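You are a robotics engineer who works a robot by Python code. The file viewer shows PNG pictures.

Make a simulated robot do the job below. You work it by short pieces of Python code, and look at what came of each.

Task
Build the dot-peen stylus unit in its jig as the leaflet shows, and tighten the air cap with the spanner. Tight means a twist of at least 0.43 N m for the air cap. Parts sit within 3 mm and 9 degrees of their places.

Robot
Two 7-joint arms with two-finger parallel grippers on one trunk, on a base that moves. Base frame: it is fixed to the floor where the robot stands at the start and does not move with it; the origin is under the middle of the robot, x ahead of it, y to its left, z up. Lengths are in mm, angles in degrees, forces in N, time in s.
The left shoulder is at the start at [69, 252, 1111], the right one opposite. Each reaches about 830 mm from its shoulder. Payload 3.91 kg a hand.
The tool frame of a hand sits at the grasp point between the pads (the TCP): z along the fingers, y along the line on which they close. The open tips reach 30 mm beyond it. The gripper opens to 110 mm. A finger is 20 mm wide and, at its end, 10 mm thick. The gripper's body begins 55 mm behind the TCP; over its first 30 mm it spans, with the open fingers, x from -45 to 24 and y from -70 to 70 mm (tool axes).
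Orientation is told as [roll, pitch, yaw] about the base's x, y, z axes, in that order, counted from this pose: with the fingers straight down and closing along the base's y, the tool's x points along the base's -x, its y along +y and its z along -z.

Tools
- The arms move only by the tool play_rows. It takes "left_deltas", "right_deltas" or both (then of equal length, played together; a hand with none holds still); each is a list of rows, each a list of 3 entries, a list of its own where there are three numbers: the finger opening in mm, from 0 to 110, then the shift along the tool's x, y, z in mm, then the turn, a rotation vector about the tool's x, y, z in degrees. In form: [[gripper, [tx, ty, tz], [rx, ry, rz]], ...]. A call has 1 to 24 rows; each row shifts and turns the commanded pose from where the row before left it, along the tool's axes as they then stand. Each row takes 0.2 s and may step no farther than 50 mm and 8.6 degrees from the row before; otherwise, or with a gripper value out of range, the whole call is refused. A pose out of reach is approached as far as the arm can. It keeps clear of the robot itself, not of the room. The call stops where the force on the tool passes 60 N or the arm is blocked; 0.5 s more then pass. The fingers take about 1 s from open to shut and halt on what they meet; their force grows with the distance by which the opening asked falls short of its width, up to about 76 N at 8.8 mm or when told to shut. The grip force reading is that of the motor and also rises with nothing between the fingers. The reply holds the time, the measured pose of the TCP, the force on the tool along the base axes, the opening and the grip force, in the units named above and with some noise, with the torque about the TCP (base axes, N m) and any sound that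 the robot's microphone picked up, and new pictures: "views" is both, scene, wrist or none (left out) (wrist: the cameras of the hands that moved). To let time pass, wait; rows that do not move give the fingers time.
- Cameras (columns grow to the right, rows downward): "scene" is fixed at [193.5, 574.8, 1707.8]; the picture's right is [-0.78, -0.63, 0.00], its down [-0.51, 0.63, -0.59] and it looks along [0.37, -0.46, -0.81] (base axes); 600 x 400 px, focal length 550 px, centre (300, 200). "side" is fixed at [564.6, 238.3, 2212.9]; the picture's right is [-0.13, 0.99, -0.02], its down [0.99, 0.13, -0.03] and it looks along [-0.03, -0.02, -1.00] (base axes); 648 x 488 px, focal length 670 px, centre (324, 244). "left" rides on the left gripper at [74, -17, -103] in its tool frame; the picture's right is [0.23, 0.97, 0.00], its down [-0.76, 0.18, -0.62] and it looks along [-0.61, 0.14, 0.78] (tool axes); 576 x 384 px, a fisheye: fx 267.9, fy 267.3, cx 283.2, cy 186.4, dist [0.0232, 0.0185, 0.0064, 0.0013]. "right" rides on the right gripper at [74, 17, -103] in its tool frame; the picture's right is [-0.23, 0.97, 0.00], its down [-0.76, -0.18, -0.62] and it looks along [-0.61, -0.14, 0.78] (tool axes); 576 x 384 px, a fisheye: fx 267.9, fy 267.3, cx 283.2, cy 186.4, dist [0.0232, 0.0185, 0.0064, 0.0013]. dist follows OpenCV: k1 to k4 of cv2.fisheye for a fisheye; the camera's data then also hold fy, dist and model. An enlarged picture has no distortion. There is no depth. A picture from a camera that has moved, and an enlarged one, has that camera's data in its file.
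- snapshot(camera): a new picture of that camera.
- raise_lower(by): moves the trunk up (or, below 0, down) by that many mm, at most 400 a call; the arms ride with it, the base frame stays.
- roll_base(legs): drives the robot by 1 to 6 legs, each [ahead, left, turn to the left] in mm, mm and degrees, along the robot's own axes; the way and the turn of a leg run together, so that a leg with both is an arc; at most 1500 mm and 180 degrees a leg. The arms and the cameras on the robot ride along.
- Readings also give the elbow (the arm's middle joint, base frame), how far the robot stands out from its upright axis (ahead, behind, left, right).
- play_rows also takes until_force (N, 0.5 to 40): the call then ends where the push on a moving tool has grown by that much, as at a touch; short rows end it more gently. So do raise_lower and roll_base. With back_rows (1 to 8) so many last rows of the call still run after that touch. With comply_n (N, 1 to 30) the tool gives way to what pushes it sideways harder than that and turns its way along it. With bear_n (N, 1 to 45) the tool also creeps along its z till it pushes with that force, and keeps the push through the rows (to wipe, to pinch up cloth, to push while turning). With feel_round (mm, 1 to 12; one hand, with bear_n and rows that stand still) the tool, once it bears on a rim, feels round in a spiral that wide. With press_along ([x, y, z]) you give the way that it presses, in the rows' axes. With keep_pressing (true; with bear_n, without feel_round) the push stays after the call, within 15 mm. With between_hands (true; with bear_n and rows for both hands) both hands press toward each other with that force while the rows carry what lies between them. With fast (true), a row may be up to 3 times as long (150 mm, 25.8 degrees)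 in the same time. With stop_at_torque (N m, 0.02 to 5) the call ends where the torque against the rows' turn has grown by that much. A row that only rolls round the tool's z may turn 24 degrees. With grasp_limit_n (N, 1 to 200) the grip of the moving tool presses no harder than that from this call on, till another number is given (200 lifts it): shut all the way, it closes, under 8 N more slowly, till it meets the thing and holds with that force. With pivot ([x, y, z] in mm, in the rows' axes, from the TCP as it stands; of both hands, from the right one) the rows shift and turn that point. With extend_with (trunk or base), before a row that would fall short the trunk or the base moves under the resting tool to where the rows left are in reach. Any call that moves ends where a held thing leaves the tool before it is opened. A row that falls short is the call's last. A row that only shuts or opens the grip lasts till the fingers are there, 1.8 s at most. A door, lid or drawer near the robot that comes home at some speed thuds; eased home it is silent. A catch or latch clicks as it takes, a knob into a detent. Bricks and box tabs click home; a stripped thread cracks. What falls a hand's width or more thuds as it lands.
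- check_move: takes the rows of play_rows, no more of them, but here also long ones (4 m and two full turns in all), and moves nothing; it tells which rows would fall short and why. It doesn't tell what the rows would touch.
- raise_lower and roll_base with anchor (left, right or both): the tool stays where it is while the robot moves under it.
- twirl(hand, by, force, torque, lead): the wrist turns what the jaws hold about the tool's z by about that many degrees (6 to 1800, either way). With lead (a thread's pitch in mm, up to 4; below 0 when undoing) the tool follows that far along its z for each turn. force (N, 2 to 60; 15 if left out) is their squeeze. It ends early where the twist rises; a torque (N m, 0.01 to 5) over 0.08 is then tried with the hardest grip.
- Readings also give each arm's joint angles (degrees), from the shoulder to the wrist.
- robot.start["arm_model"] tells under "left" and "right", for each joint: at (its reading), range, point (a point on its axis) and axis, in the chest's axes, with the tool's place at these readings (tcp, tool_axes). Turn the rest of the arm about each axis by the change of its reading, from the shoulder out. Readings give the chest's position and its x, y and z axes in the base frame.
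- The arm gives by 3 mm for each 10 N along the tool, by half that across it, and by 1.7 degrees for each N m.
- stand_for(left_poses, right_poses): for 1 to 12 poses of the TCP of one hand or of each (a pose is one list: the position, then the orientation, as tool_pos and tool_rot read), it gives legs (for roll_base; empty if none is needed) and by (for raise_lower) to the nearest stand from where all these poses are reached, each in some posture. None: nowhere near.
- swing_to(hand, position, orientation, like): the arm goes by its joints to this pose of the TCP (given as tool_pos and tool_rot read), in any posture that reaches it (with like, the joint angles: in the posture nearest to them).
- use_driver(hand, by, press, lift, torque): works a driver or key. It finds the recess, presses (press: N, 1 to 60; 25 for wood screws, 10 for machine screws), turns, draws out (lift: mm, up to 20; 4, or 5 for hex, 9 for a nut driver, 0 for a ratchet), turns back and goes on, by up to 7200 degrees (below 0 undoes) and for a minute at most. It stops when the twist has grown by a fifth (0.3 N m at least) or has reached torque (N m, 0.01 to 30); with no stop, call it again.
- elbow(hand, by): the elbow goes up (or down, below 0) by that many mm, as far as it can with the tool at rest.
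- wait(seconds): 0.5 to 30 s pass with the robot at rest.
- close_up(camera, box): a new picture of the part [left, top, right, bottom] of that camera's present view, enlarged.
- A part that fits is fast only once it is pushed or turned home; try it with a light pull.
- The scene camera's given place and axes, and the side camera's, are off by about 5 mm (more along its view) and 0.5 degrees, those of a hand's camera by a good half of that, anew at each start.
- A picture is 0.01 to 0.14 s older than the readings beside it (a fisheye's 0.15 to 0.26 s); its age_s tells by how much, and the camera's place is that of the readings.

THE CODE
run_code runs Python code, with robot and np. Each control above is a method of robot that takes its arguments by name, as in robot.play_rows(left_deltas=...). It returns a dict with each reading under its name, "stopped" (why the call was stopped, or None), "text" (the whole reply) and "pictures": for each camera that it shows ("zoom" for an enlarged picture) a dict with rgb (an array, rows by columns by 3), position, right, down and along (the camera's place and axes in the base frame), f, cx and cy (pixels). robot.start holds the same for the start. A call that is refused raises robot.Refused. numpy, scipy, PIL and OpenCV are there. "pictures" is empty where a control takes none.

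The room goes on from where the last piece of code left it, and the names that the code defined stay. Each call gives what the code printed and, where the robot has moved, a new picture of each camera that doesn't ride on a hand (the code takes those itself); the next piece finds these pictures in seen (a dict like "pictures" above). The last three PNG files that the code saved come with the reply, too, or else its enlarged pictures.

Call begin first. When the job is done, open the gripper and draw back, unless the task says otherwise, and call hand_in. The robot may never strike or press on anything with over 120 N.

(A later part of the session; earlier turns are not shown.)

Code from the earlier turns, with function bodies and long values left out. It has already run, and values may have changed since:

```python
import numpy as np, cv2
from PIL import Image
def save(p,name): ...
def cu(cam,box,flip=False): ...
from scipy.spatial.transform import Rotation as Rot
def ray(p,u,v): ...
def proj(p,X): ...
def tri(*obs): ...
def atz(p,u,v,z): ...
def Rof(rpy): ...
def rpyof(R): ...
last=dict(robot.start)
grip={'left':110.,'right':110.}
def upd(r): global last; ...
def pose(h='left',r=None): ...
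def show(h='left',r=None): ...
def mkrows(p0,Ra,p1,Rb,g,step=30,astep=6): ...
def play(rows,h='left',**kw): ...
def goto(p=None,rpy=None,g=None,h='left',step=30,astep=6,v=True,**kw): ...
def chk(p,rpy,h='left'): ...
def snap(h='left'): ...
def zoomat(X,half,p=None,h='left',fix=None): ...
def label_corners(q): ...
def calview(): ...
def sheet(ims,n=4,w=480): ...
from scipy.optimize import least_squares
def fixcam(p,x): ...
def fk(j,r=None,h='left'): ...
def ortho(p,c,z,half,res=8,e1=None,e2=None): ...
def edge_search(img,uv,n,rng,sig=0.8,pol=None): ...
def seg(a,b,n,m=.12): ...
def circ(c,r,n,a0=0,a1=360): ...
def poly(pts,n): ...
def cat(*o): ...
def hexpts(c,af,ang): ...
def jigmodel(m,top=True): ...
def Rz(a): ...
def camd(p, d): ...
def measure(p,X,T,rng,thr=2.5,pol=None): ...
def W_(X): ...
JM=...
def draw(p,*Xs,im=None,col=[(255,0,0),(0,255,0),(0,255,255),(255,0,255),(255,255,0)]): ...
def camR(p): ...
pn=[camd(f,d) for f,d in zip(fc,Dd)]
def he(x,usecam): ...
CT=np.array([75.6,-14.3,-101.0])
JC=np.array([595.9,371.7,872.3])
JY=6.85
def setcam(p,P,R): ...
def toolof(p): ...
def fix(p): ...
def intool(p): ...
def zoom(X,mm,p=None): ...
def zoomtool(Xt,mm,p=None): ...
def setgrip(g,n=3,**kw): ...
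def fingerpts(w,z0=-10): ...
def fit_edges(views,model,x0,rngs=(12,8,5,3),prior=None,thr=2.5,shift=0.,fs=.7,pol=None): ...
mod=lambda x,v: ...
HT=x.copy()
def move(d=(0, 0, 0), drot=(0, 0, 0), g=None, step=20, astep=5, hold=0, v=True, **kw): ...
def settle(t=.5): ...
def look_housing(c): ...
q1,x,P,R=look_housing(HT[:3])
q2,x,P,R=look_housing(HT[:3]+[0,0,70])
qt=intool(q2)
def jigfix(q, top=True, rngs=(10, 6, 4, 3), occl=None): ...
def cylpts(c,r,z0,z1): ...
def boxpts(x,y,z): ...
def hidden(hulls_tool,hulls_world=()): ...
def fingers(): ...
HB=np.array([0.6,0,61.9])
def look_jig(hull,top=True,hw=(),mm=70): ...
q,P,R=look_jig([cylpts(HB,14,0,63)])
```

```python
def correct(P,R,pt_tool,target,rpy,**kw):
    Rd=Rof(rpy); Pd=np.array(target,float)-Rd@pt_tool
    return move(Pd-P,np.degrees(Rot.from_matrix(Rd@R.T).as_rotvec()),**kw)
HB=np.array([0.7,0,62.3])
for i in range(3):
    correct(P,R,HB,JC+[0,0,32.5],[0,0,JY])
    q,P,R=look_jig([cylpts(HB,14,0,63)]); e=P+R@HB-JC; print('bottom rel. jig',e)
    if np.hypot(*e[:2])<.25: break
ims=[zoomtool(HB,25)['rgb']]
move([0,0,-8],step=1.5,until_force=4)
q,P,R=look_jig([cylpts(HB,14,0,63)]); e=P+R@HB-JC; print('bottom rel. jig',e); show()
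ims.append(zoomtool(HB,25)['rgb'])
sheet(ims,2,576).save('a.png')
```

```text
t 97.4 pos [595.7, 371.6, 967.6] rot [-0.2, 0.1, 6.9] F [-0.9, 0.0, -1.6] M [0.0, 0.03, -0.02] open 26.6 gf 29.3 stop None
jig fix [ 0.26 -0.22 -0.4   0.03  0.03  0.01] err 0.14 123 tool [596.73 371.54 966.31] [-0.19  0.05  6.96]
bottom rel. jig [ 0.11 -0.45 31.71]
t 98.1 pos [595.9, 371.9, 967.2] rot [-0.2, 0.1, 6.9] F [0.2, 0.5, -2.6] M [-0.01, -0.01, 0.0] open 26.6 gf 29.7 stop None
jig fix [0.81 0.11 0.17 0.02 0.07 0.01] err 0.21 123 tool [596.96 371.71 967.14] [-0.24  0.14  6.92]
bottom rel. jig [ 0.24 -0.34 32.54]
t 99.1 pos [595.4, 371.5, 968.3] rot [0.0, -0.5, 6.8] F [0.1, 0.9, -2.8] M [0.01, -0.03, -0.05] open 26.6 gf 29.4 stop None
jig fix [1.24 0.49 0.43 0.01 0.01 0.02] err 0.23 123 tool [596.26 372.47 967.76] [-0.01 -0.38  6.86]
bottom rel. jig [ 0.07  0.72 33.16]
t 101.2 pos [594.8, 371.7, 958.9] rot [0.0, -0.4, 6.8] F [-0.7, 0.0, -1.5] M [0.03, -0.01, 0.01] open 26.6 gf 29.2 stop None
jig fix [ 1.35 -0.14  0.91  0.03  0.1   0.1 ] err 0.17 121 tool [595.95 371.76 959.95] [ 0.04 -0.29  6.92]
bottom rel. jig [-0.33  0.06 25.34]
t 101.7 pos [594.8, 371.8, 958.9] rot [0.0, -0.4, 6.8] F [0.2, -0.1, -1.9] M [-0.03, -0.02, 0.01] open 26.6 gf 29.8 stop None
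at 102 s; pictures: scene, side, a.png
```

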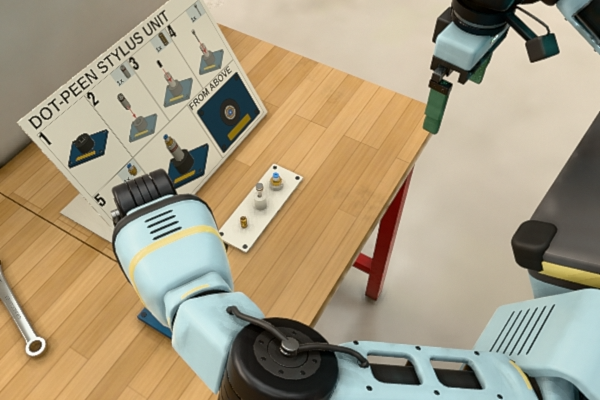

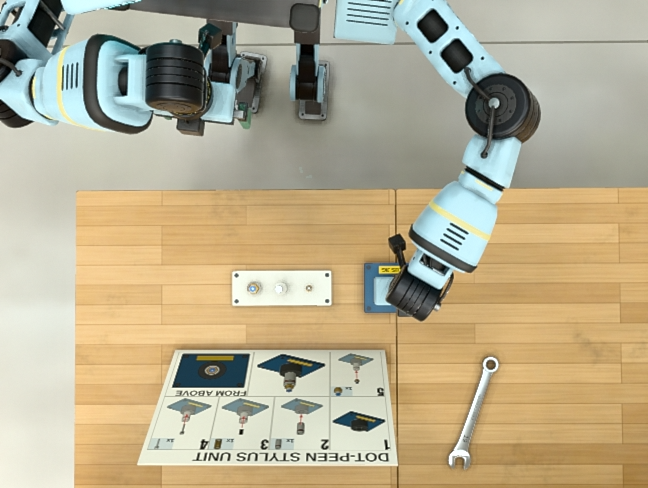

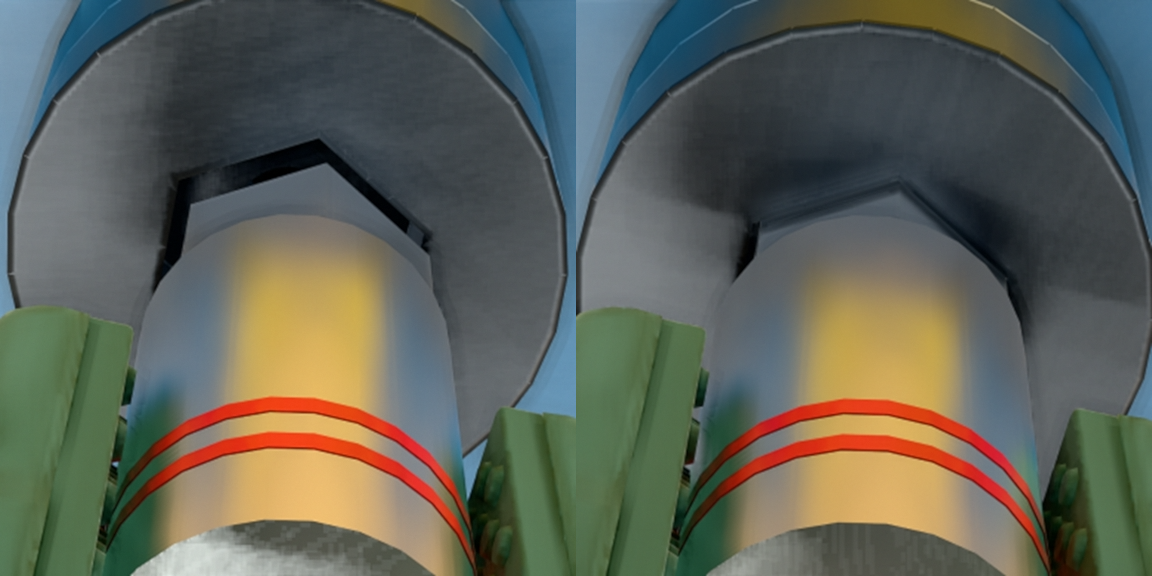

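```python
move([0.1,0,-14],step=1.2,until_force=6)
q,P,R=look_jig([cylpts(HB,14,0,63)]); e=P+R@HB-JC; print('bottom rel. jig',e); show()
q3=zoomtool([0,0,20],35)
x,_,er=fit_edges([intool(q3)],lambda x,v: cat(circ(x[:3],HT[3],48),circ(x[:3],HT[4],36)),[.6,0,1.6],rngs=(25,12,6,3),thr=6); print('top in tool',x,'world',P+R@x-JC)
save(q3,'a.png')
```

```text
t 104.1 pos [595.6, 372.7, 952.7] rot [0.0, -0.4, 6.8] F [0.1, 0.6, 1.0] M [0.01, 0.02, -0.03] open 26.6 gf 29.9 stop stopped in row 9 (left hand): the force on the tool changed by as much as was asked; the commanded pose now lies on the row's line, as far along as the tool got
jig fix [ 0.51 -0.54  0.47  0.02  0.22  0.01] err 0.18 119 tool [596.21 371.55 953.36] [ 0.03 -0.21  6.88]
bottom rel. jig [-0.17 -0.17 18.75]
t 104.6 pos [595.6, 372.7, 952.7] rot [0.0, -0.4, 6.8] F [0.3, 0.5, -0.2] M [-0.01, 0.02, 0.02] open 26.6 gf 30.1 stop None
top in tool [ 0.63 -0.    1.55] world [-0.32 -0.22 79.5 ]
at 105 s; pictures: scene, side, a.png
```

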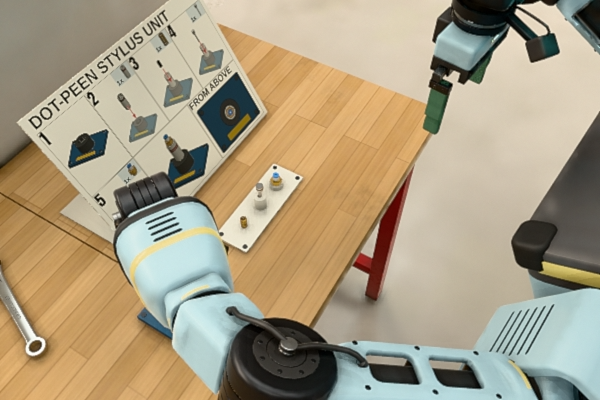

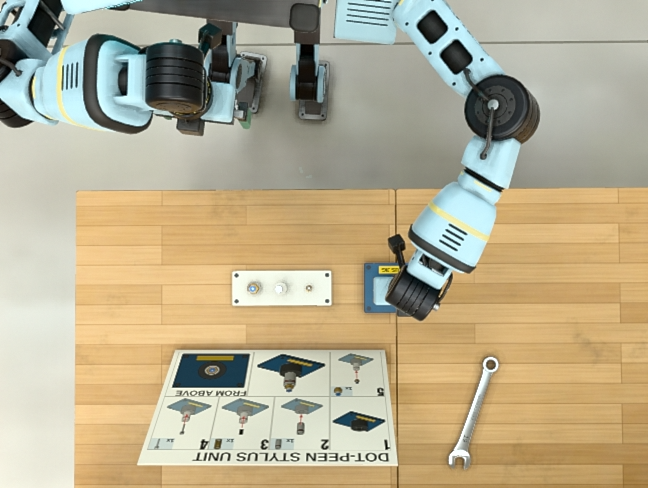

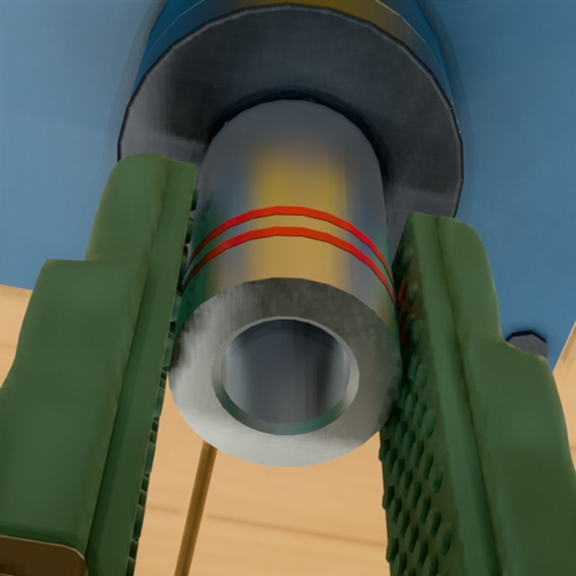

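```python
print('pocket floor',tri((pn[0],234*1.2,352*1.2),(pn[2],223*1.2,333*1.2),(pn[4],181*1.2,315*1.2),(pn[6],267*1.2,312*1.2),(pn[10],218*1.2 if 0 else (1657-1440)*1.2,308*1.2))[0]-[595.1,371.0,871.])
r=play([[0,[0,0,0],[0,0,0]]]*8,bear_n=10); show()
q,P,R=look_jig([cylpts(HB,14,0,63)]); e=P+R@HB-JC; print('bottom rel. jig',e); show()
```

```text
pocket floor [-0.06 -0.04 17.43]
t 106.4 pos [595.9, 372.6, 952.6] rot [0.1, -0.4, 6.8] F [-0.4, 2.2, 6.9] M [0.03, 0.11, 0.0] open 26.6 gf 30.0 stop None
jig fix [ 0.52 -0.52  0.58 -0.03  0.31  0.03] err 0.21 119 tool [596.62 371.55 953.39] [ 0.07 -0.12  6.91]
bottom rel. jig [ 0.14 -0.15 18.79]
t 106.9 pos [595.9, 372.6, 952.6] rot [0.1, -0.4, 6.8] F [0.4, 0.6, 6.6] M [0.01, 0.14, -0.03] open 26.6 gf 29.8 stop None
at 107 s; pictures: scene, side, 250_zoom.png
```

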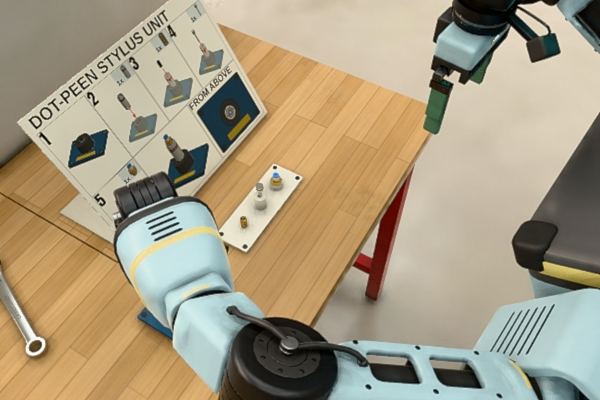

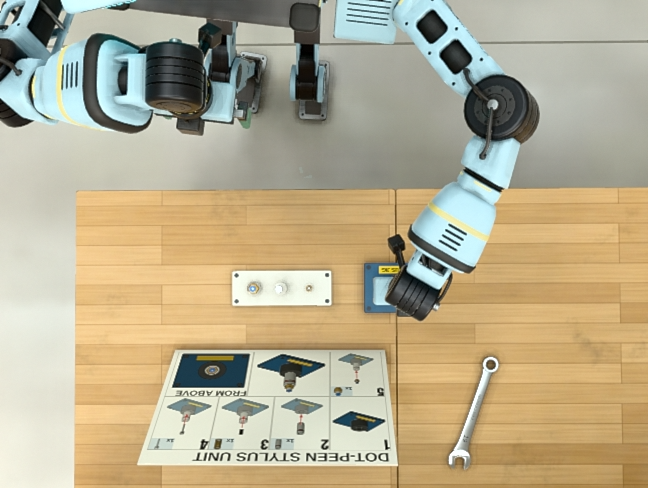

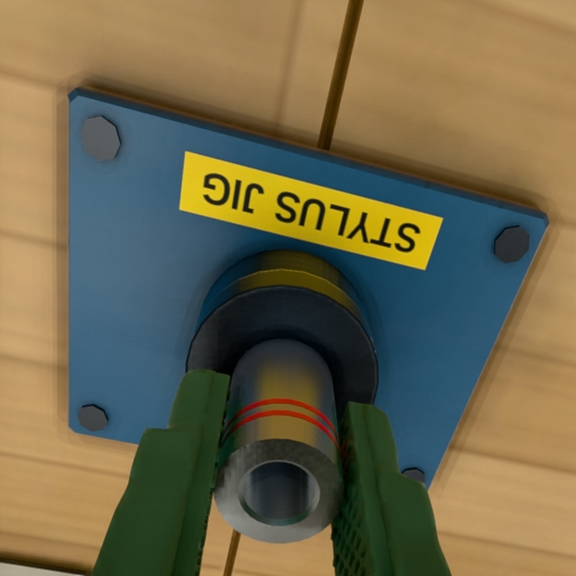

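```python
move([0,0,2.0],step=2)
setgrip(50,4)
move([0,0,60],step=15)
q,P,R=look_jig([],hw=[cylpts(JC,14.5,900,953)])
q4=zoom(JC+[0,0,75],25); q4=setcam(q4,P,R)
x,_,er=fit_edges([q4],lambda x,v: cat(circ(x[:3],HT[3],48),circ(x[:3],HT[4],36)),JC+[0,0,79.5],rngs=(12,6,3),thr=6); print('housing top',x-JC,er)
save(q4,'a.png')
print(robot.stand_for(left_poses=[[620,196,915,0,0,7],[635,87,915,0,0,7],[596,372,990,0,0,7],[596,372,1050,0,0,7],[635,87,1020,0,0,7]]))
print(last['text'])
```

```text
t 107.3 pos [596.0, 372.7, 952.6] rot [0.0, -0.4, 6.8] F [-0.5, 0.1, 4.4] M [0.03, 0.08, 0.02] open 26.6 gf 29.5 stop None
t 108.9 pos [595.9, 372.9, 952.7] rot [0.0, -0.4, 6.8] F [0.2, -0.8, 0.6] M [0.01, 0.01, 0.02] open 49.7 gf 0.1 stop None
t 110.2 pos [597.1, 371.3, 1010.7] rot [0.0, -0.4, 6.8] F [-1.0, 0.1, -0.1] M [-0.01, -0.02, 0.01] open 49.7 gf 0.1 stop None
jig fix [-0.12  0.66 -0.09  0.11 -0.11  0.08] err 0.24 139 tool [ 595.98  371.54 1010.61] [ 0.08 -0.52  6.95]
housing top [-0.61 -0.21 79.72] 0.18810301071070082
{'stopped': None, 'text': 'legs: [[75.0, -75.0, 0.0]]\nby: 0.0', 'legs': [[75.0, -75.0, 0.0]], 'by': 0.0, 'pictures': {}}
clock: 110.7
left_tool_pos: [597.0, 371.2, 1010.9]
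left_tool_rot: [0.0, -0.4, 6.8]
left_wrist_force: [0.2, -0.6, 0.0]
left_mean force: [0.0, 0.12, -0.38]
left_moment: [0.02, 0.03, 0.0]
left_opening: 49.7
left_gripper_force: 0.2
left_joint angles: [-29.9, 137.4, 51.3, 74.1, 116.1, -81.4, 28.7]
left_elbow: [297.4, 459.8, 1228.8]
right_tool_pos: [364.0, 21.5, 1217.9]
right_tool_rot: [-0.1, -0.2, -0.1]
right_wrist_force: [1.0, -0.2, -0.4]
right_mean force: [-0.3, 0.0, 0.16]
right_moment: [0.0, 0.01, 0.0]
right_opening: 110.1
right_gripper_force: 0.1
right_joint angles: [144.1, 4.8, -65.1, 88.7, -62.8, 115.0, -84.3]
right_elbow: [364.3, -251.5, 1266.5]
trunk travel left (down, up): [-376.0, 138.0]
robot x, y, heading: [-1.0, -2.3, 0.2]
stands out: [644.0, 299.0, 537.0, 322.0]
chest position: [51.6, 0.4, 1122.4]
chest axes: [[0.8758, 0.0, -0.4826], [0.0, 1.0, 0.0], [0.4826, 0.0, 0.8758]]
at 111 s; pictures: scene, side, a.png
```

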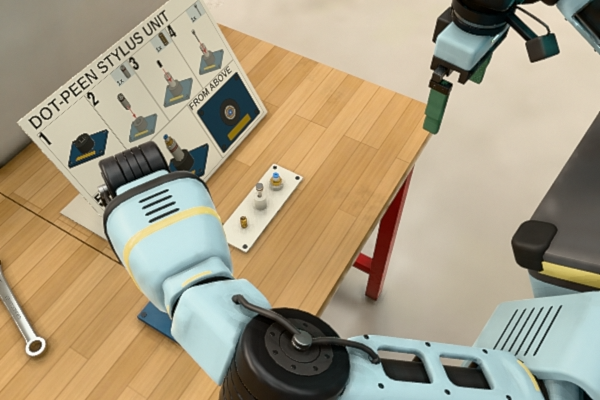

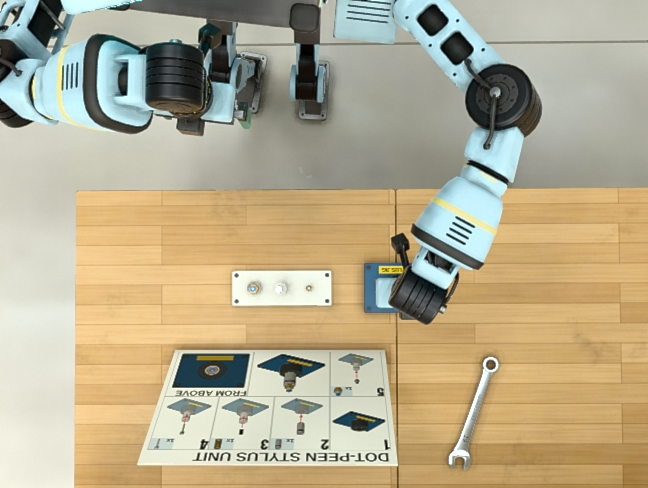

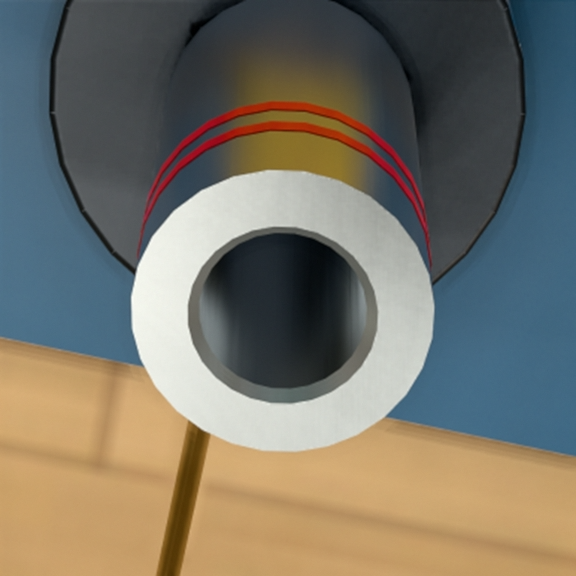

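```python
HTOP=JC+[-.3,-.1,79.6]
r=upd(robot.roll_base(legs=[[30,-210,0]])); show(); print(r['robot x, y, heading'])
print(chk([620,196,900],[0,0,7]));print(chk([635,87,900],[0,0,7]));print(chk([596,372,980],[0,0,7]))
TV=[]
for P,o in [([620,196,975],[0,0,7]),([570,150,985],[0,-15,7]),([610,120,990],[0,-10,60])]:
    t=chk(P,o); print(t)
    if 'every row' not in t: continue
    goto(P,o,g=100); settle()
    p=snap()
    TV.append([zoom(np.array(c,float),m,p) for c,m in(([619,195,880],22),([626,139,905],30),([633,85,885],25),([626,139,870],105))])
sheet([q['rgb'] for t in TV for q in t],4,480).save('a.png')
```

```text
t 113.2 pos [626.5, 162.4, 1009.3] rot [0.0, -0.4, 6.8] F [0.9, -0.2, -0.9] M [-0.04, -0.02, 0.01] open 49.7 gf 0.0 stop None
[31.0, -205.2, -0.1]
every row is in reach
every row is in reach
every row is in reach
every row is in reach
t 114.2 pos [620.6, 196.0, 976.1] rot [-0.1, 0.1, 7.0] F [-0.5, -0.4, 0.6] M [0.0, 0.01, 0.0] open 99.9 gf 0.0 stop None
every row is in reach
t 115.7 pos [568.3, 149.8, 985.5] rot [0.0, -15.2, 7.0] F [0.1, 0.1, -0.1] M [0.0, 0.01, 0.01] open 99.9 gf 0.2 stop None
every row is in reach
t 118.4 pos [610.2, 122.2, 989.6] rot [0.0, -10.0, 60.4] F [-0.2, 0.1, -0.4] M [-0.04, 0.03, 0.01] open 99.9 gf 0.1 stop None
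at 119 s; pictures: scene, side, a.png
```

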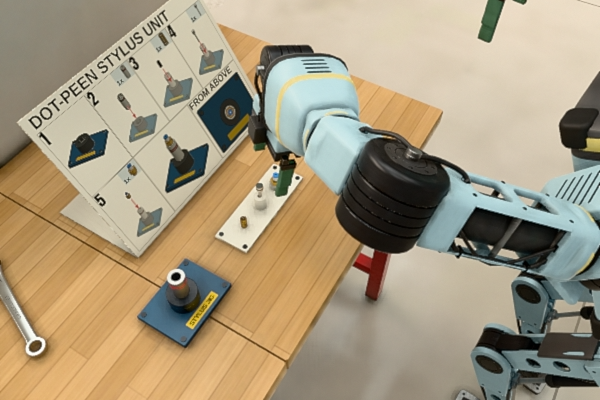

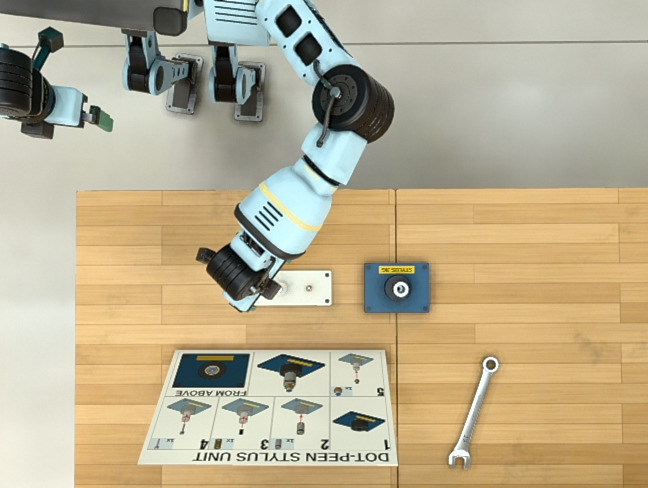

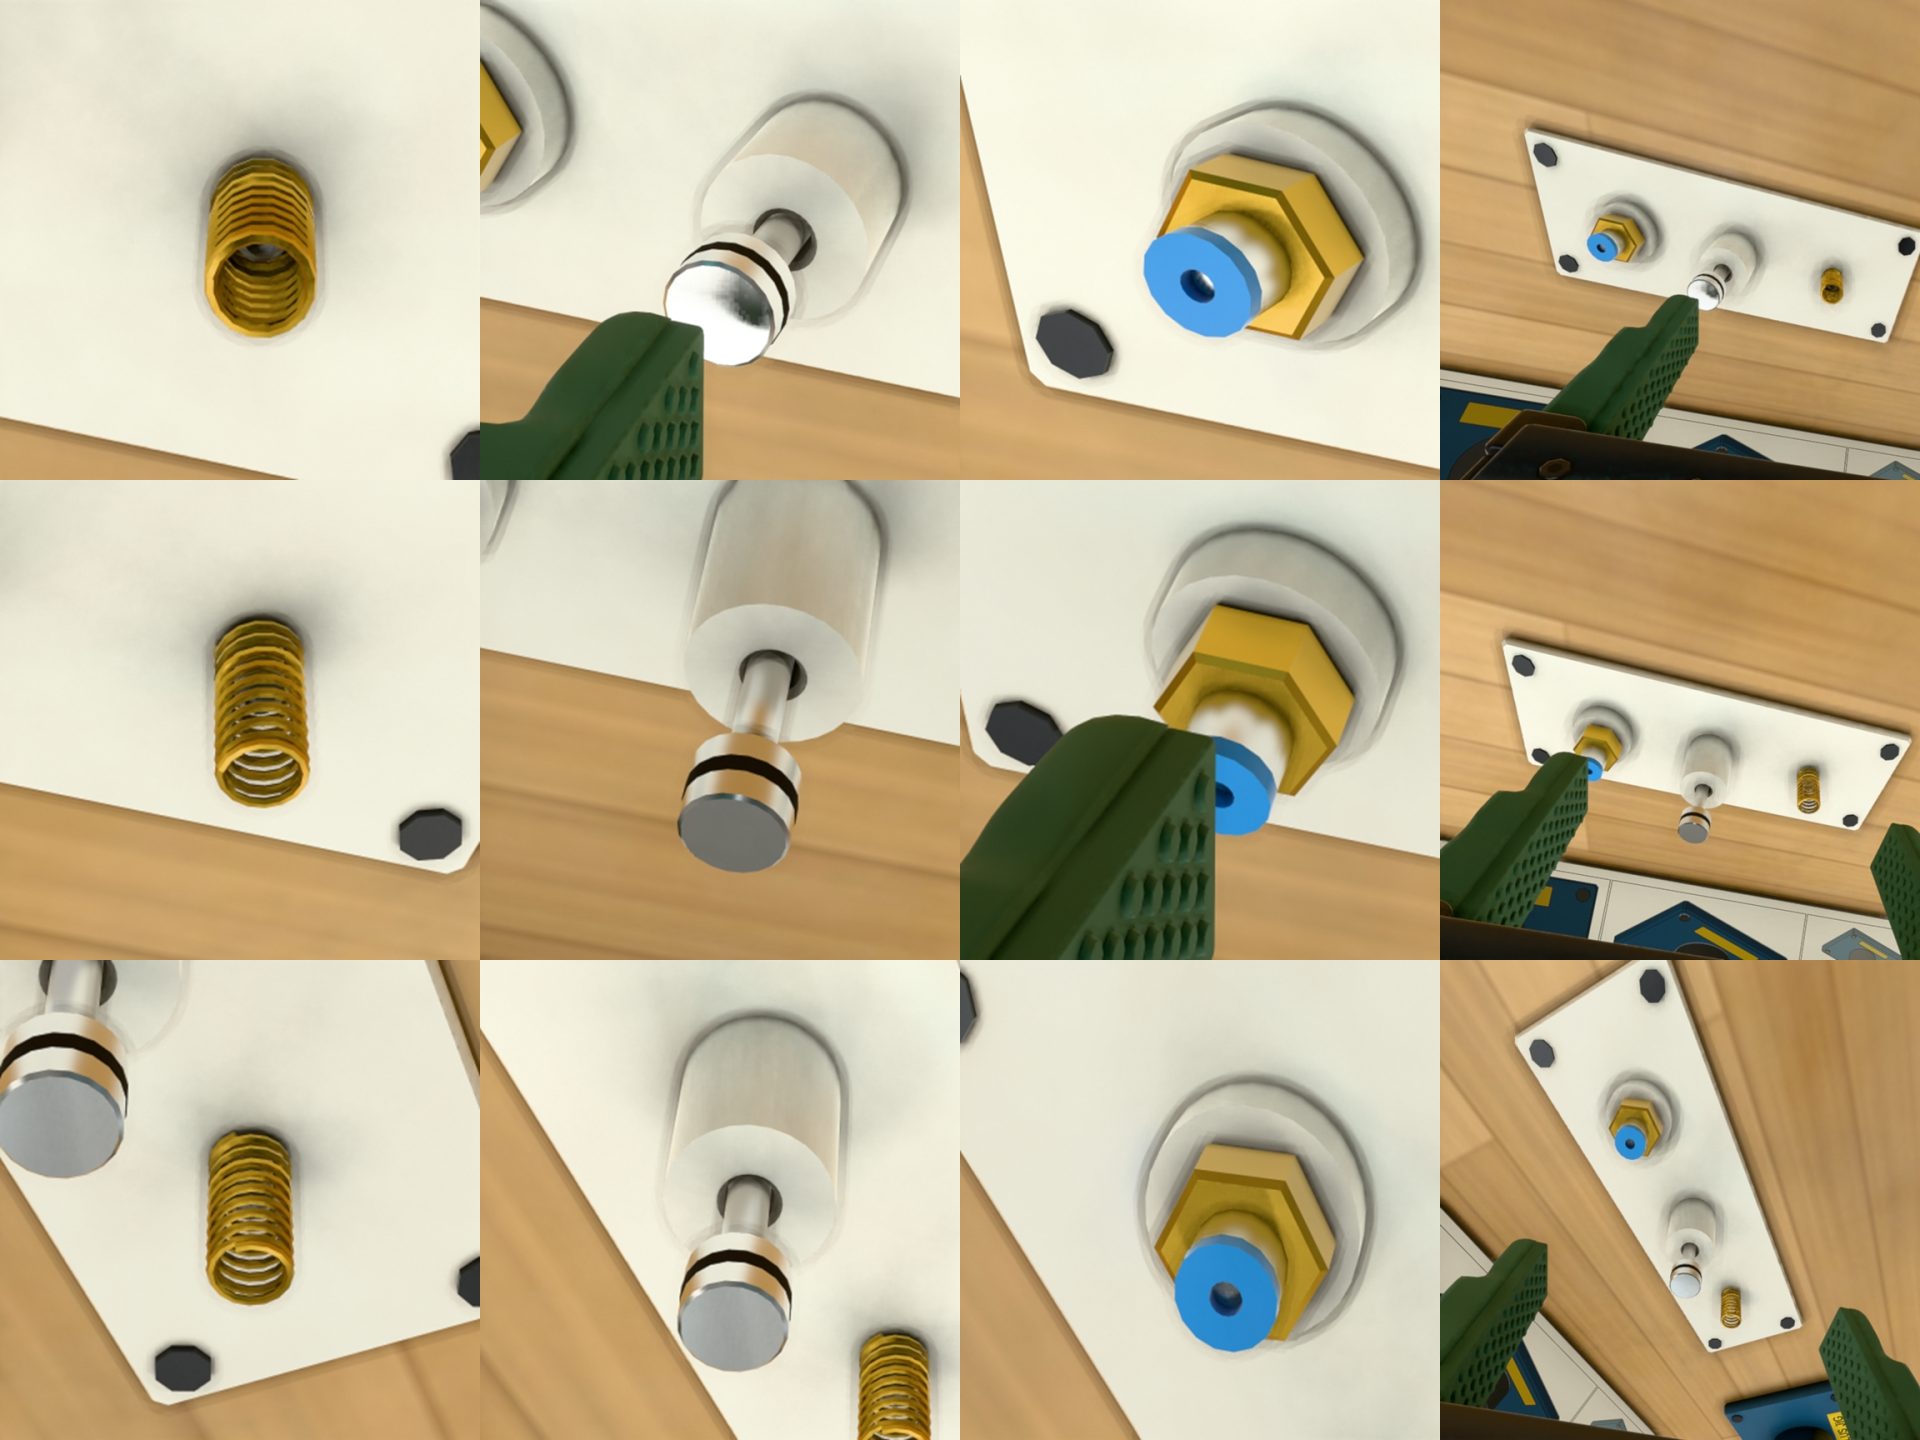

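```python
def T3(col,pts):
    return tri(*[(TV[i][col],(u%480)*1.2,(v%480)*1.2) for i,(u,v) in enumerate(pts)])
sp=T3(0,[(261,283),(263,772),(251,1269)]); print('spring top',sp)
st=T3(1,[(720,312),(735,832),(734,1325)]); print('stylus top',st)
sh=T3(1,[(785,240),(773,677),(750,1202)]); print('holder top',sh)
cp=T3(2,[(1198,286),(1222,795),(1226,1298)]); print('cap top',cp)
bo=[T3(3,b) for b in([(1545,154),(1523,664),(1652,985)],[(1906,245),(1889,750),(1787,1322)],[(1878,329),(1850,820),(1714,1343)],[(1568,263),(1540,756),(1541,1053)])]
for b in bo: print('bolt',b)
def circfit(v,pts,z):
    W=np.array([atz(v,u,w,z) for u,w in pts])[:,:2]
    return least_squares(lambda y:np.linalg.norm(W-y[:2],axis=1)-y[2],np.r_[W.mean(0),5]).x
k=1.2
print('spring',circfit(TV[0][0],np.array([(205,283),(317,283),(261,337)])*k,sp[0][2]),circfit(TV[1][0],np.array([(216,292),(311,294),(263,327)])*k,sp[0][2]))
print('spring base',circfit(TV[1][0],np.array([(217,165),(305,165),(261,137)])*k,bo[1][0][2]-.8))
print('stylus',circfit(TV[1][1],np.array([(197,345),(313,355),(252,392),(255,313)])*k,st[0][2]-.5))
print('blue',circfit(TV[2][2],np.array([(215,330),(319,337),(272,392),(262,274)])*k,cp[0][2]))
for pts in([(1199,154),(1222,604),(1211,1144)],[(1190,169),(1192,655),(1189,1171)],[(1316,175),(1309,625)],[(1363,258),(1355,696)],[(1280,180),(1284,672)],[(1335,276),(1337,750)]):
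    print(T3(2,pts[:2]))
```

```text
spring top (array([617.64, 197.58, 890.49]), array([0.69, 0.87, 0.69]))
stylus top (array([623.85, 141.68, 925.15]), array([0.57, 0.87, 0.76]))
holder top (array([624.17, 143.11, 896.2 ]), array([0.59, 0.85, 0.65]))
cap top (array([630.78,  89.  , 898.6 ]), array([0.77, 0.91, 0.58]))
bolt (array([609.22,  49.93, 865.84]), array([0.71, 1.06, 0.95]))
bolt (array([587.67, 229.92, 866.22]), array([0.73, 1.21, 1.29]))
bolt (array([639.35, 236.18, 866.67]), array([0.75, 0.89, 1.16]))
bolt (array([660.63,  56.15, 866.92]), array([0.4 , 0.86, 0.85]))
spring [618.14 197.05   6.03] [616.62 197.61   6.11]
spring base [617.75 198.32   6.17]
stylus [623.43 141.84   7.13]
blue [630.92  89.17   6.45]
(array([622.08,  81.18, 877.24]), array([2.42, 2.42]))
(array([622.7 ,  81.62, 884.85]), array([0.36, 0.36]))
(array([621.85,  92.44, 874.27]), array([0.52, 0.52]))
(array([630.65,  98.76, 874.06]), array([0.69, 0.69]))
(array([619.88,  92.49, 886.01]), array([0.14, 0.14]))
(array([629.67,  99.32, 885.57]), array([0.38, 0.38]))
at 119 s; pictures: none, as the robot has not moved
```

```python
goto([617.6,197.6,985],[0,0,7],g=30)
goto([617.6,197.6,928],[0,0,7],step=15)
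settle()
SP=np.array([617.6,197.6,890.5])
q=zoom(SP+[0,0,-8],20); P,R=toolof(q); print(P,rpyof(R))
Image.fromarray(draw(q,circ(SP,6.1,24)[0],circ(SP-[0,0,25],6.1,24)[0],np.array([P+R@[0,0,z] for z in(30,35,40,45,50,55,60)]))).save('a.png')
```

```text
t 121.2 pos [618.5, 196.0, 984.2] rot [0.1, 0.2, 7.3] F [0.1, -0.2, -0.1] M [0.0, 0.04, -0.02] open 55.9 gf 0.1 stop None
t 122.8 pos [618.2, 195.8, 928.0] rot [0.2, 0.1, 6.7] F [0.4, -0.1, -0.5] M [-0.01, -0.02, 0.02] open 31.8 gf 0.1 stop None
[618.2  196.49 928.51] [0.11 0.08 6.7 ]
at 123 s; pictures: scene, side, a.png
```

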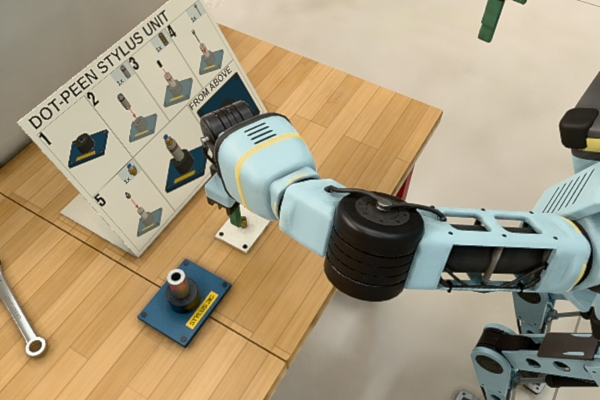

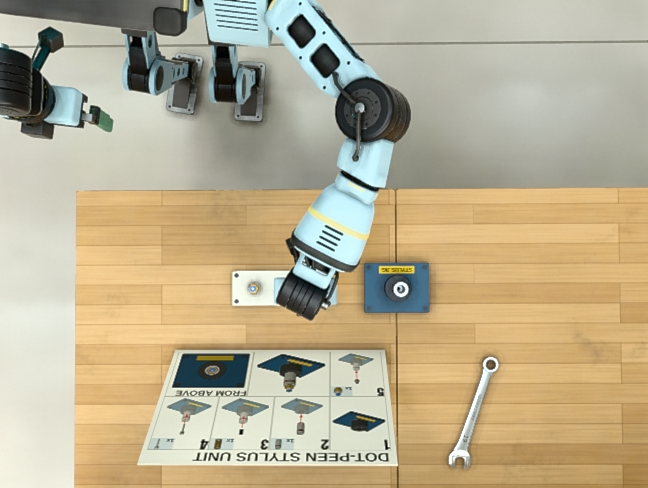

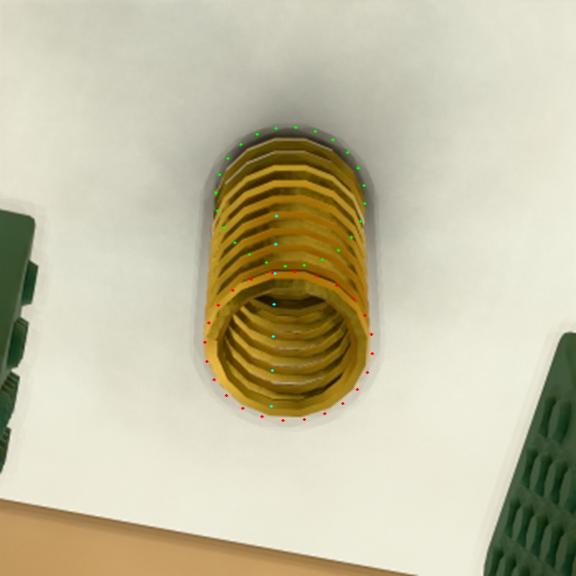

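```python
SP=np.array([617.5,197.5,890.3])
move([SP[0]-P[0],SP[1]-P[1],910.5-P[2]],[0,0,.2],g=22,step=4,until_force=4)
settle()
q=zoomtool([0,0,30],20); P,R=toolof(q); print(P,rpyof(R))
Image.fromarray(draw(intool(q),circ([0,0,20.2],5.9,24)[0],circ([0,0,44.5],5.9,24)[0])).save('a.png')
```

```text
t 124.9 pos [616.7, 197.8, 910.7] rot [0.2, 0.1, 7.2] F [0.2, -0.5, -0.1] M [0.0, 0.0, 0.0] open 22.0 gf 0.0 stop None
[616.82 197.97 909.95] [0.15 0.06 7.2 ]
at 125 s; pictures: scene, side, a.png
```

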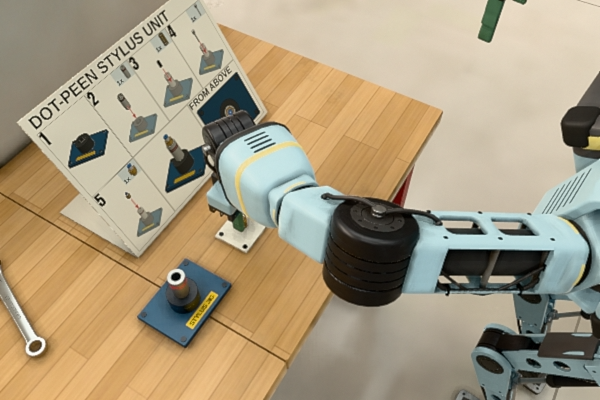

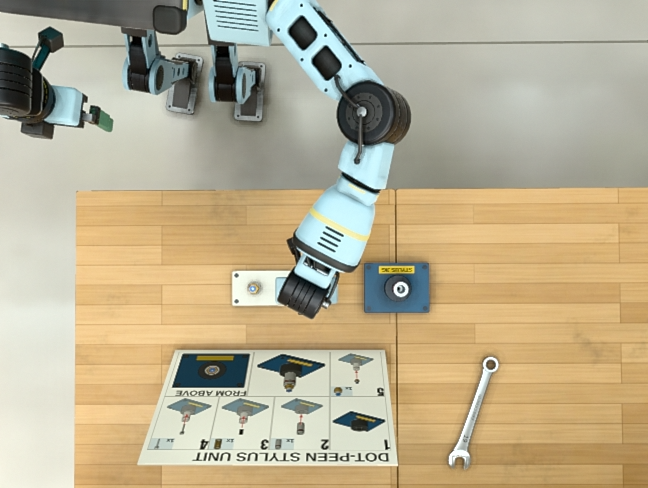

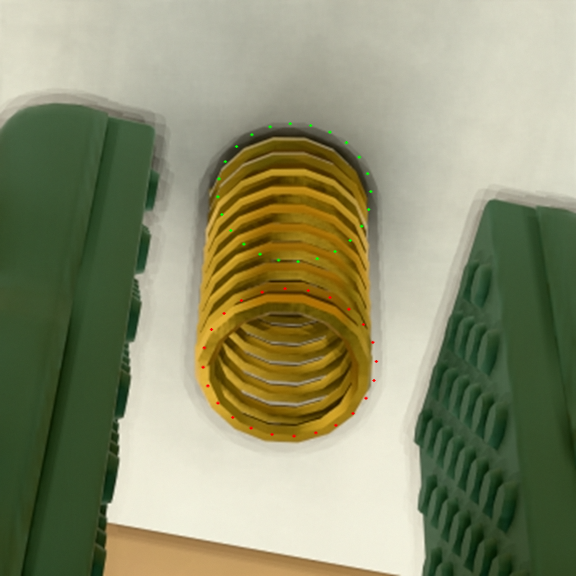

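```python
setgrip(0,3,grasp_limit_n=8); settle(); show()
qa=zoomtool([0,0,30],20)
move([0,0,22],step=2.5); move([0,0,30],step=10); settle()
qb=zoomtool([0,0,30],20)
sheet([draw(intool(q),circ([0,0,20.2],5.9,24)[0],circ([0,0,44.5],5.9,24)[0]) for q in(qa,qb)],2,576).save('a.png')
```

```text
t 127.0 pos [616.8, 197.7, 910.8] rot [0.2, 0.1, 7.2] F [-0.1, 0.5, 0.3] M [0.01, 0.0, 0.0] open 11.6 gf 25.3 stop None
t 127.6 pos [616.8, 197.8, 910.8] rot [0.2, 0.1, 7.2] F [0.0, -0.3, -0.1] M [-0.02, -0.01, 0.0] open 11.6 gf 25.7 stop None
t 129.6 pos [617.0, 197.9, 932.9] rot [0.2, 0.0, 7.2] F [0.2, -0.6, -0.2] M [0.02, 0.0, 0.04] open 11.6 gf 25.4 stop None
t 130.6 pos [615.2, 197.5, 961.5] rot [0.2, 0.1, 7.2] F [0.6, 0.0, 0.9] M [0.04, 0.01, 0.0] open 11.6 gf 25.4 stop None
at 131 s; pictures: scene, side, a.png
```

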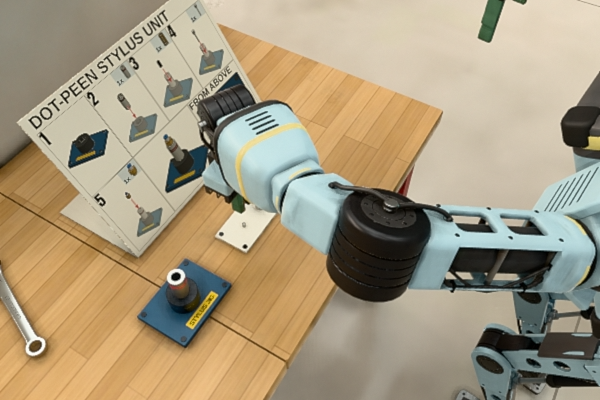

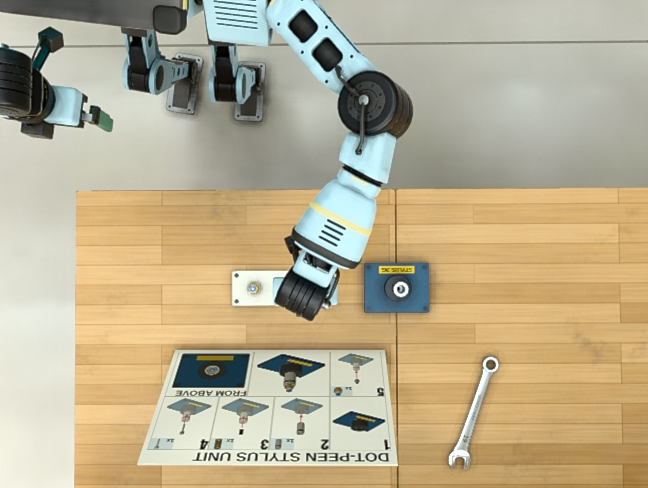

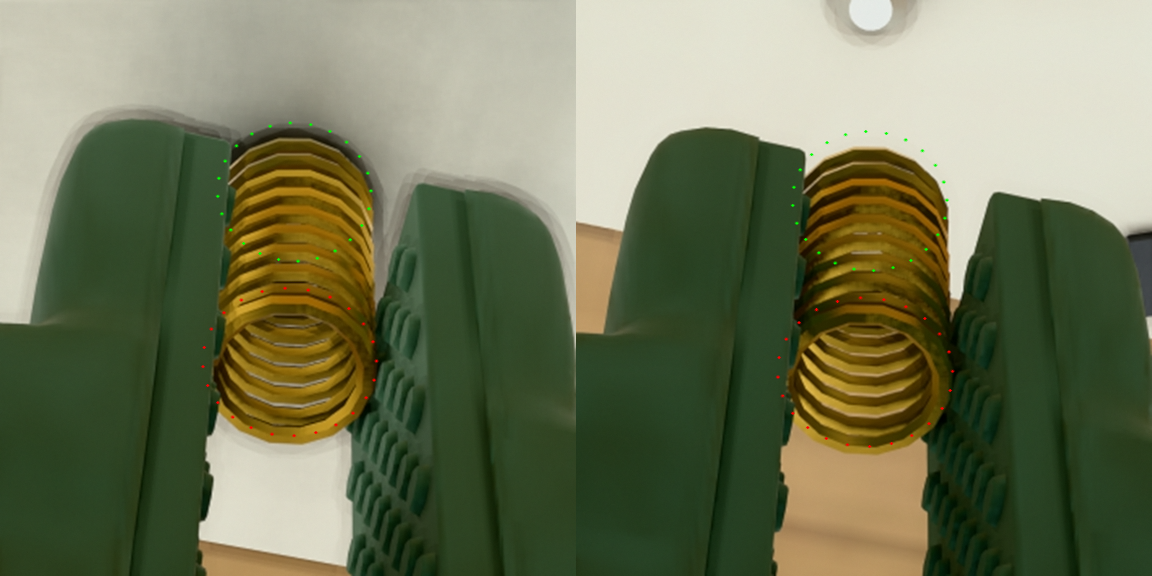

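```python
goto([617,198,1025],[0,0,7],step=20)
goto([HTOP[0],HTOP[1],1025],[0,0,JY],step=25)
SB=np.array([-.5,.15,44.])
HW=[cylpts(JC,14.5,900,953)]
def look_top(hull,a0=0,a1=360):
    q,P,R=look_jig(hull,hw=HW)
    q4=setcam(zoom(HTOP+[0,0,3],24),P,R)
    occ=hidden(fingers()+hull)
    X,T=cat(circ(HTOP,HT[3],72),circ(HTOP,HT[4],48)); m=~occ(q4,X)
    x,_,er=fit_edges([q4],lambda x,v:(X[m]-HTOP+x,T[m]),HTOP,rngs=(14,7,3),thr=5,prior=[3,3,.05])
    print('housing top',x-JC,'err %.2f'%er,m.sum())
    return q4,x,P,R,X[m]-HTOP+x
q,x,P,R,Xs=look_top([cylpts(SB,6.2,18,45)])
correct(P,R,SB,x+[0,0,6],[0,0,JY],step=6)
q,x,P,R,Xs=look_top([cylpts(SB,6.2,18,45)]); print('spring bottom rel. bore',P+R@SB-x)
Image.fromarray(draw(q,Xs,circ(SB,5.9,24)[0]@R.T+P)).save('a.png')
```

```text
t 132.3 pos [617.6, 197.0, 1026.1] rot [-0.3, -0.3, 7.2] F [0.0, 0.1, 0.9] M [0.0, -0.01, 0.01] open 11.6 gf 25.5 stop None
t 134.4 pos [595.5, 373.0, 1023.8] rot [0.0, 0.0, 6.7] F [0.3, 0.4, -0.1] M [0.04, 0.03, 0.03] open 11.6 gf 25.1 stop None
jig fix [ 0.15  0.13  0.38  0.05 -0.06 -0.04] err 0.32 147 tool [ 595.43  372.84 1024.92] [ 0.17 -0.08  6.65]
housing top [-0.36 -0.26 79.49] err 0.21 98
t 136.0 pos [597.5, 372.3, 1001.5] rot [0.1, 0.0, 6.7] F [0.9, 0.2, -0.6] M [-0.01, -0.03, 0.01] open 11.6 gf 25.1 stop None
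jig fix [-0.45 -0.66  0.3   0.01 -0.03 -0.05] err 0.29 147 tool [ 596.01  371.61 1001.72] [ 0.08 -0.04  6.66]
housing top [-0.39 -0.12 79.55] err 0.32 56
spring bottom rel. bore [1.   0.3  5.87]
at 137 s; pictures: scene, side, a.png
```

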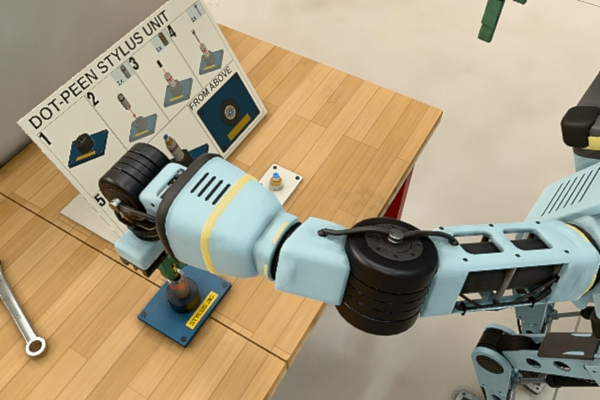

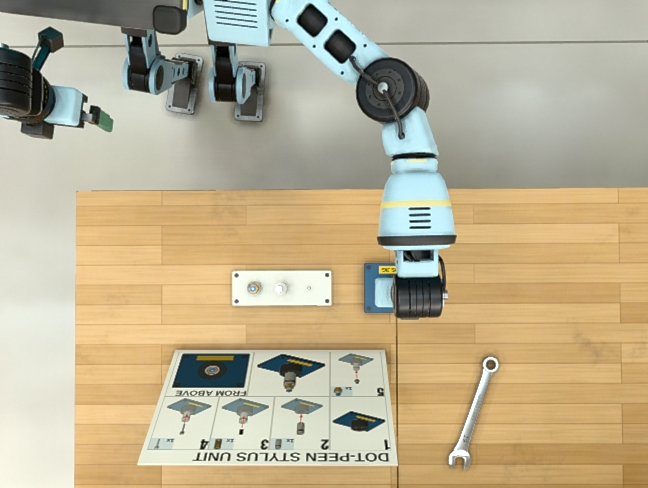

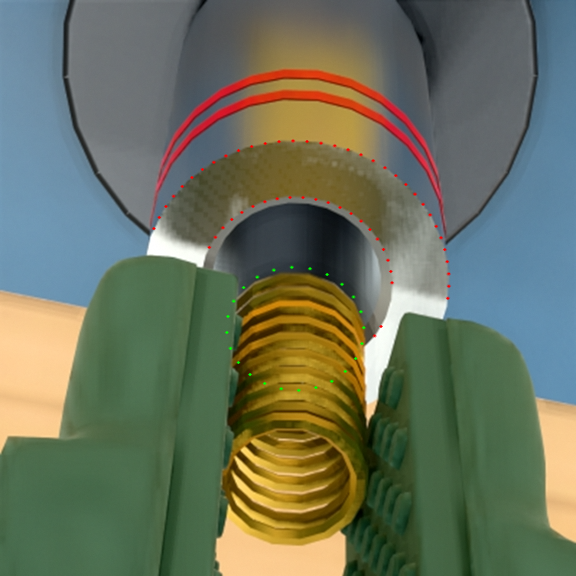

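```python
move([-1.0,-.3,-4],step=2,until_force=3)
q,x,P,R,Xs=look_top([cylpts(SB,6.2,18,45)]); e=P+R@SB-x; print('spring bottom rel. bore',e)
if np.hypot(*e[:2])>.6:
    move([-e[0],-e[1],0]); q,x,P,R,Xs=look_top([cylpts(SB,6.2,18,45)]); e=P+R@SB-x; print('spring bottom rel. bore',e)
r=move([0,0,-(e[2]+12.3)],step=1.5,until_force=3)
q,x,P,R,Xs=look_top([cylpts(SB,6.2,18,45)]); e=P+R@SB-x; print('spring bottom rel. bore',e)
Image.fromarray(draw(q,Xs,circ(SB,5.9,24)[0]@R.T+P)).save('a.png')
```

```text
t 137.5 pos [595.2, 371.5, 998.7] rot [0.1, 0.0, 6.7] F [-0.9, 0.3, -0.7] M [0.0, -0.03, -0.01] open 11.6 gf 25.3 stop None
jig fix [ 0.74 -0.47 -0.04 -0.01  0.04  0.01] err 0.24 147 tool [595.57 371.11 998.29] [0.04 0.01 6.72]
housing top [-0.33 -0.01 79.57] err 0.29 46
spring bottom rel. bore [ 0.46 -0.34  2.42]
t 140.3 pos [595.5, 371.1, 983.3] rot [0.1, 0.0, 6.7] F [-0.3, -0.8, 0.3] M [0.02, -0.03, -0.01] open 11.6 gf 25.0 stop None
jig fix [ 0.61 -0.18  0.2   0.17  0.01 -0.01] err 0.24 139 tool [595.5  370.66 983.81] [ 0.26 -0.04  6.69]
housing top [-0.3  -0.35 79.6 ] err 0.19 14
spring bottom rel. bore [  0.39  -0.29 -12.09]
at 141 s; pictures: scene, side, a.png
```

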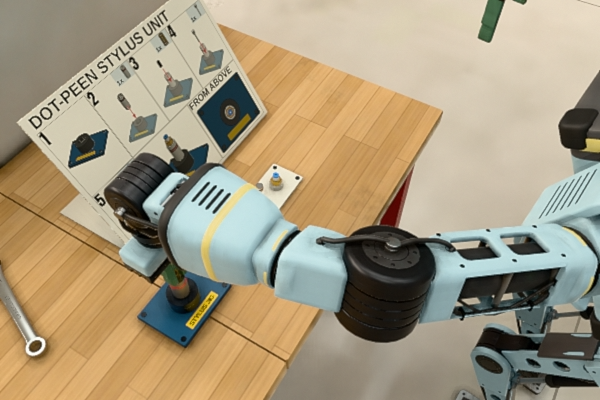

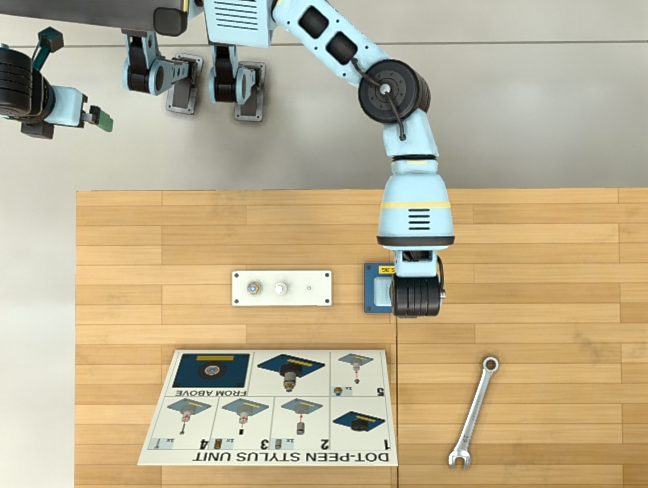

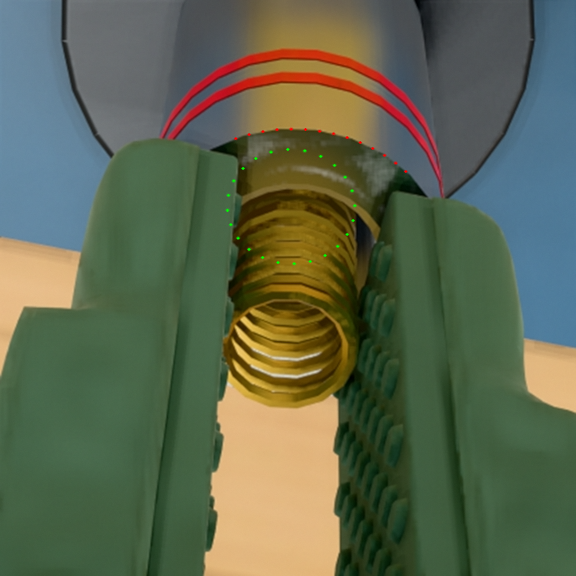

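```python
r=setgrip(18,4); print([l for l in r['text'].split('\n') if 'sound' in l or 'hear' in l]); settle()
qa=zoomtool([0,0,32],22)
move([0,0,45],step=12,g=40)
def look_bore(z=1025):
    R=Rof([0,8,JY]); c=R@CT
    Pd=np.array([HTOP[0]-c[0],HTOP[1]-c[1],z])
    t=chk(Pd,[0,8,JY]); assert 'every row' in t,t
    goto(Pd,[0,8,JY]); settle()
    return zoom(HTOP,16)
def look_bore(z=1025):
    R=Rof([0,0,JY]); c=R@CT
    Pd=np.array([HTOP[0]-c[0]-12,HTOP[1]-c[1],z])
    t=chk(Pd,[0,0,JY]); assert 'every row' in t,t
    goto(Pd,[0,0,JY]); settle()
    return zoom(HTOP,16)
qb=look_bore()
sheet([qa['rgb'],qb['rgb']],2,576).save('a.png')
```

```text
t 142.0 pos [595.4, 371.2, 983.4] rot [0.1, 0.0, 6.7] F [0.5, -0.3, -0.7] M [0.02, -0.02, 0.01] open 18.6 gf 0.1 stop None
[]
t 143.9 pos [596.1, 370.5, 1027.5] rot [0.1, -0.1, 6.6] F [0.0, 0.2, 0.3] M [0.0, 0.0, 0.03] open 40.6 gf 0.0 stop None
Traceback (most recent call last):
  File "code32", line 17, in <module>
    qb=look_bore()
  File "code32", line 14, in look_bore
    t=chk(Pd,[0,0,JY]); assert 'every row' in t,t
                               ^^^^^^^^^^^^^^^^
AssertionError: left hand would fall short: row 1 (row 1: the arm is stretched; short by 28.0 mm and 0.0 degrees; no clear posture reaches the last pose from here; it does with the base 100.0 mm ahead and 0.0 to the left; it does with the tool turned by [24.0, -18.0, 0.0] degrees about the base axes; with extend_with the robot looks for a place from which the rows are in reach)
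at 144 s; pictures: scene, side, 342_zoom.png
```

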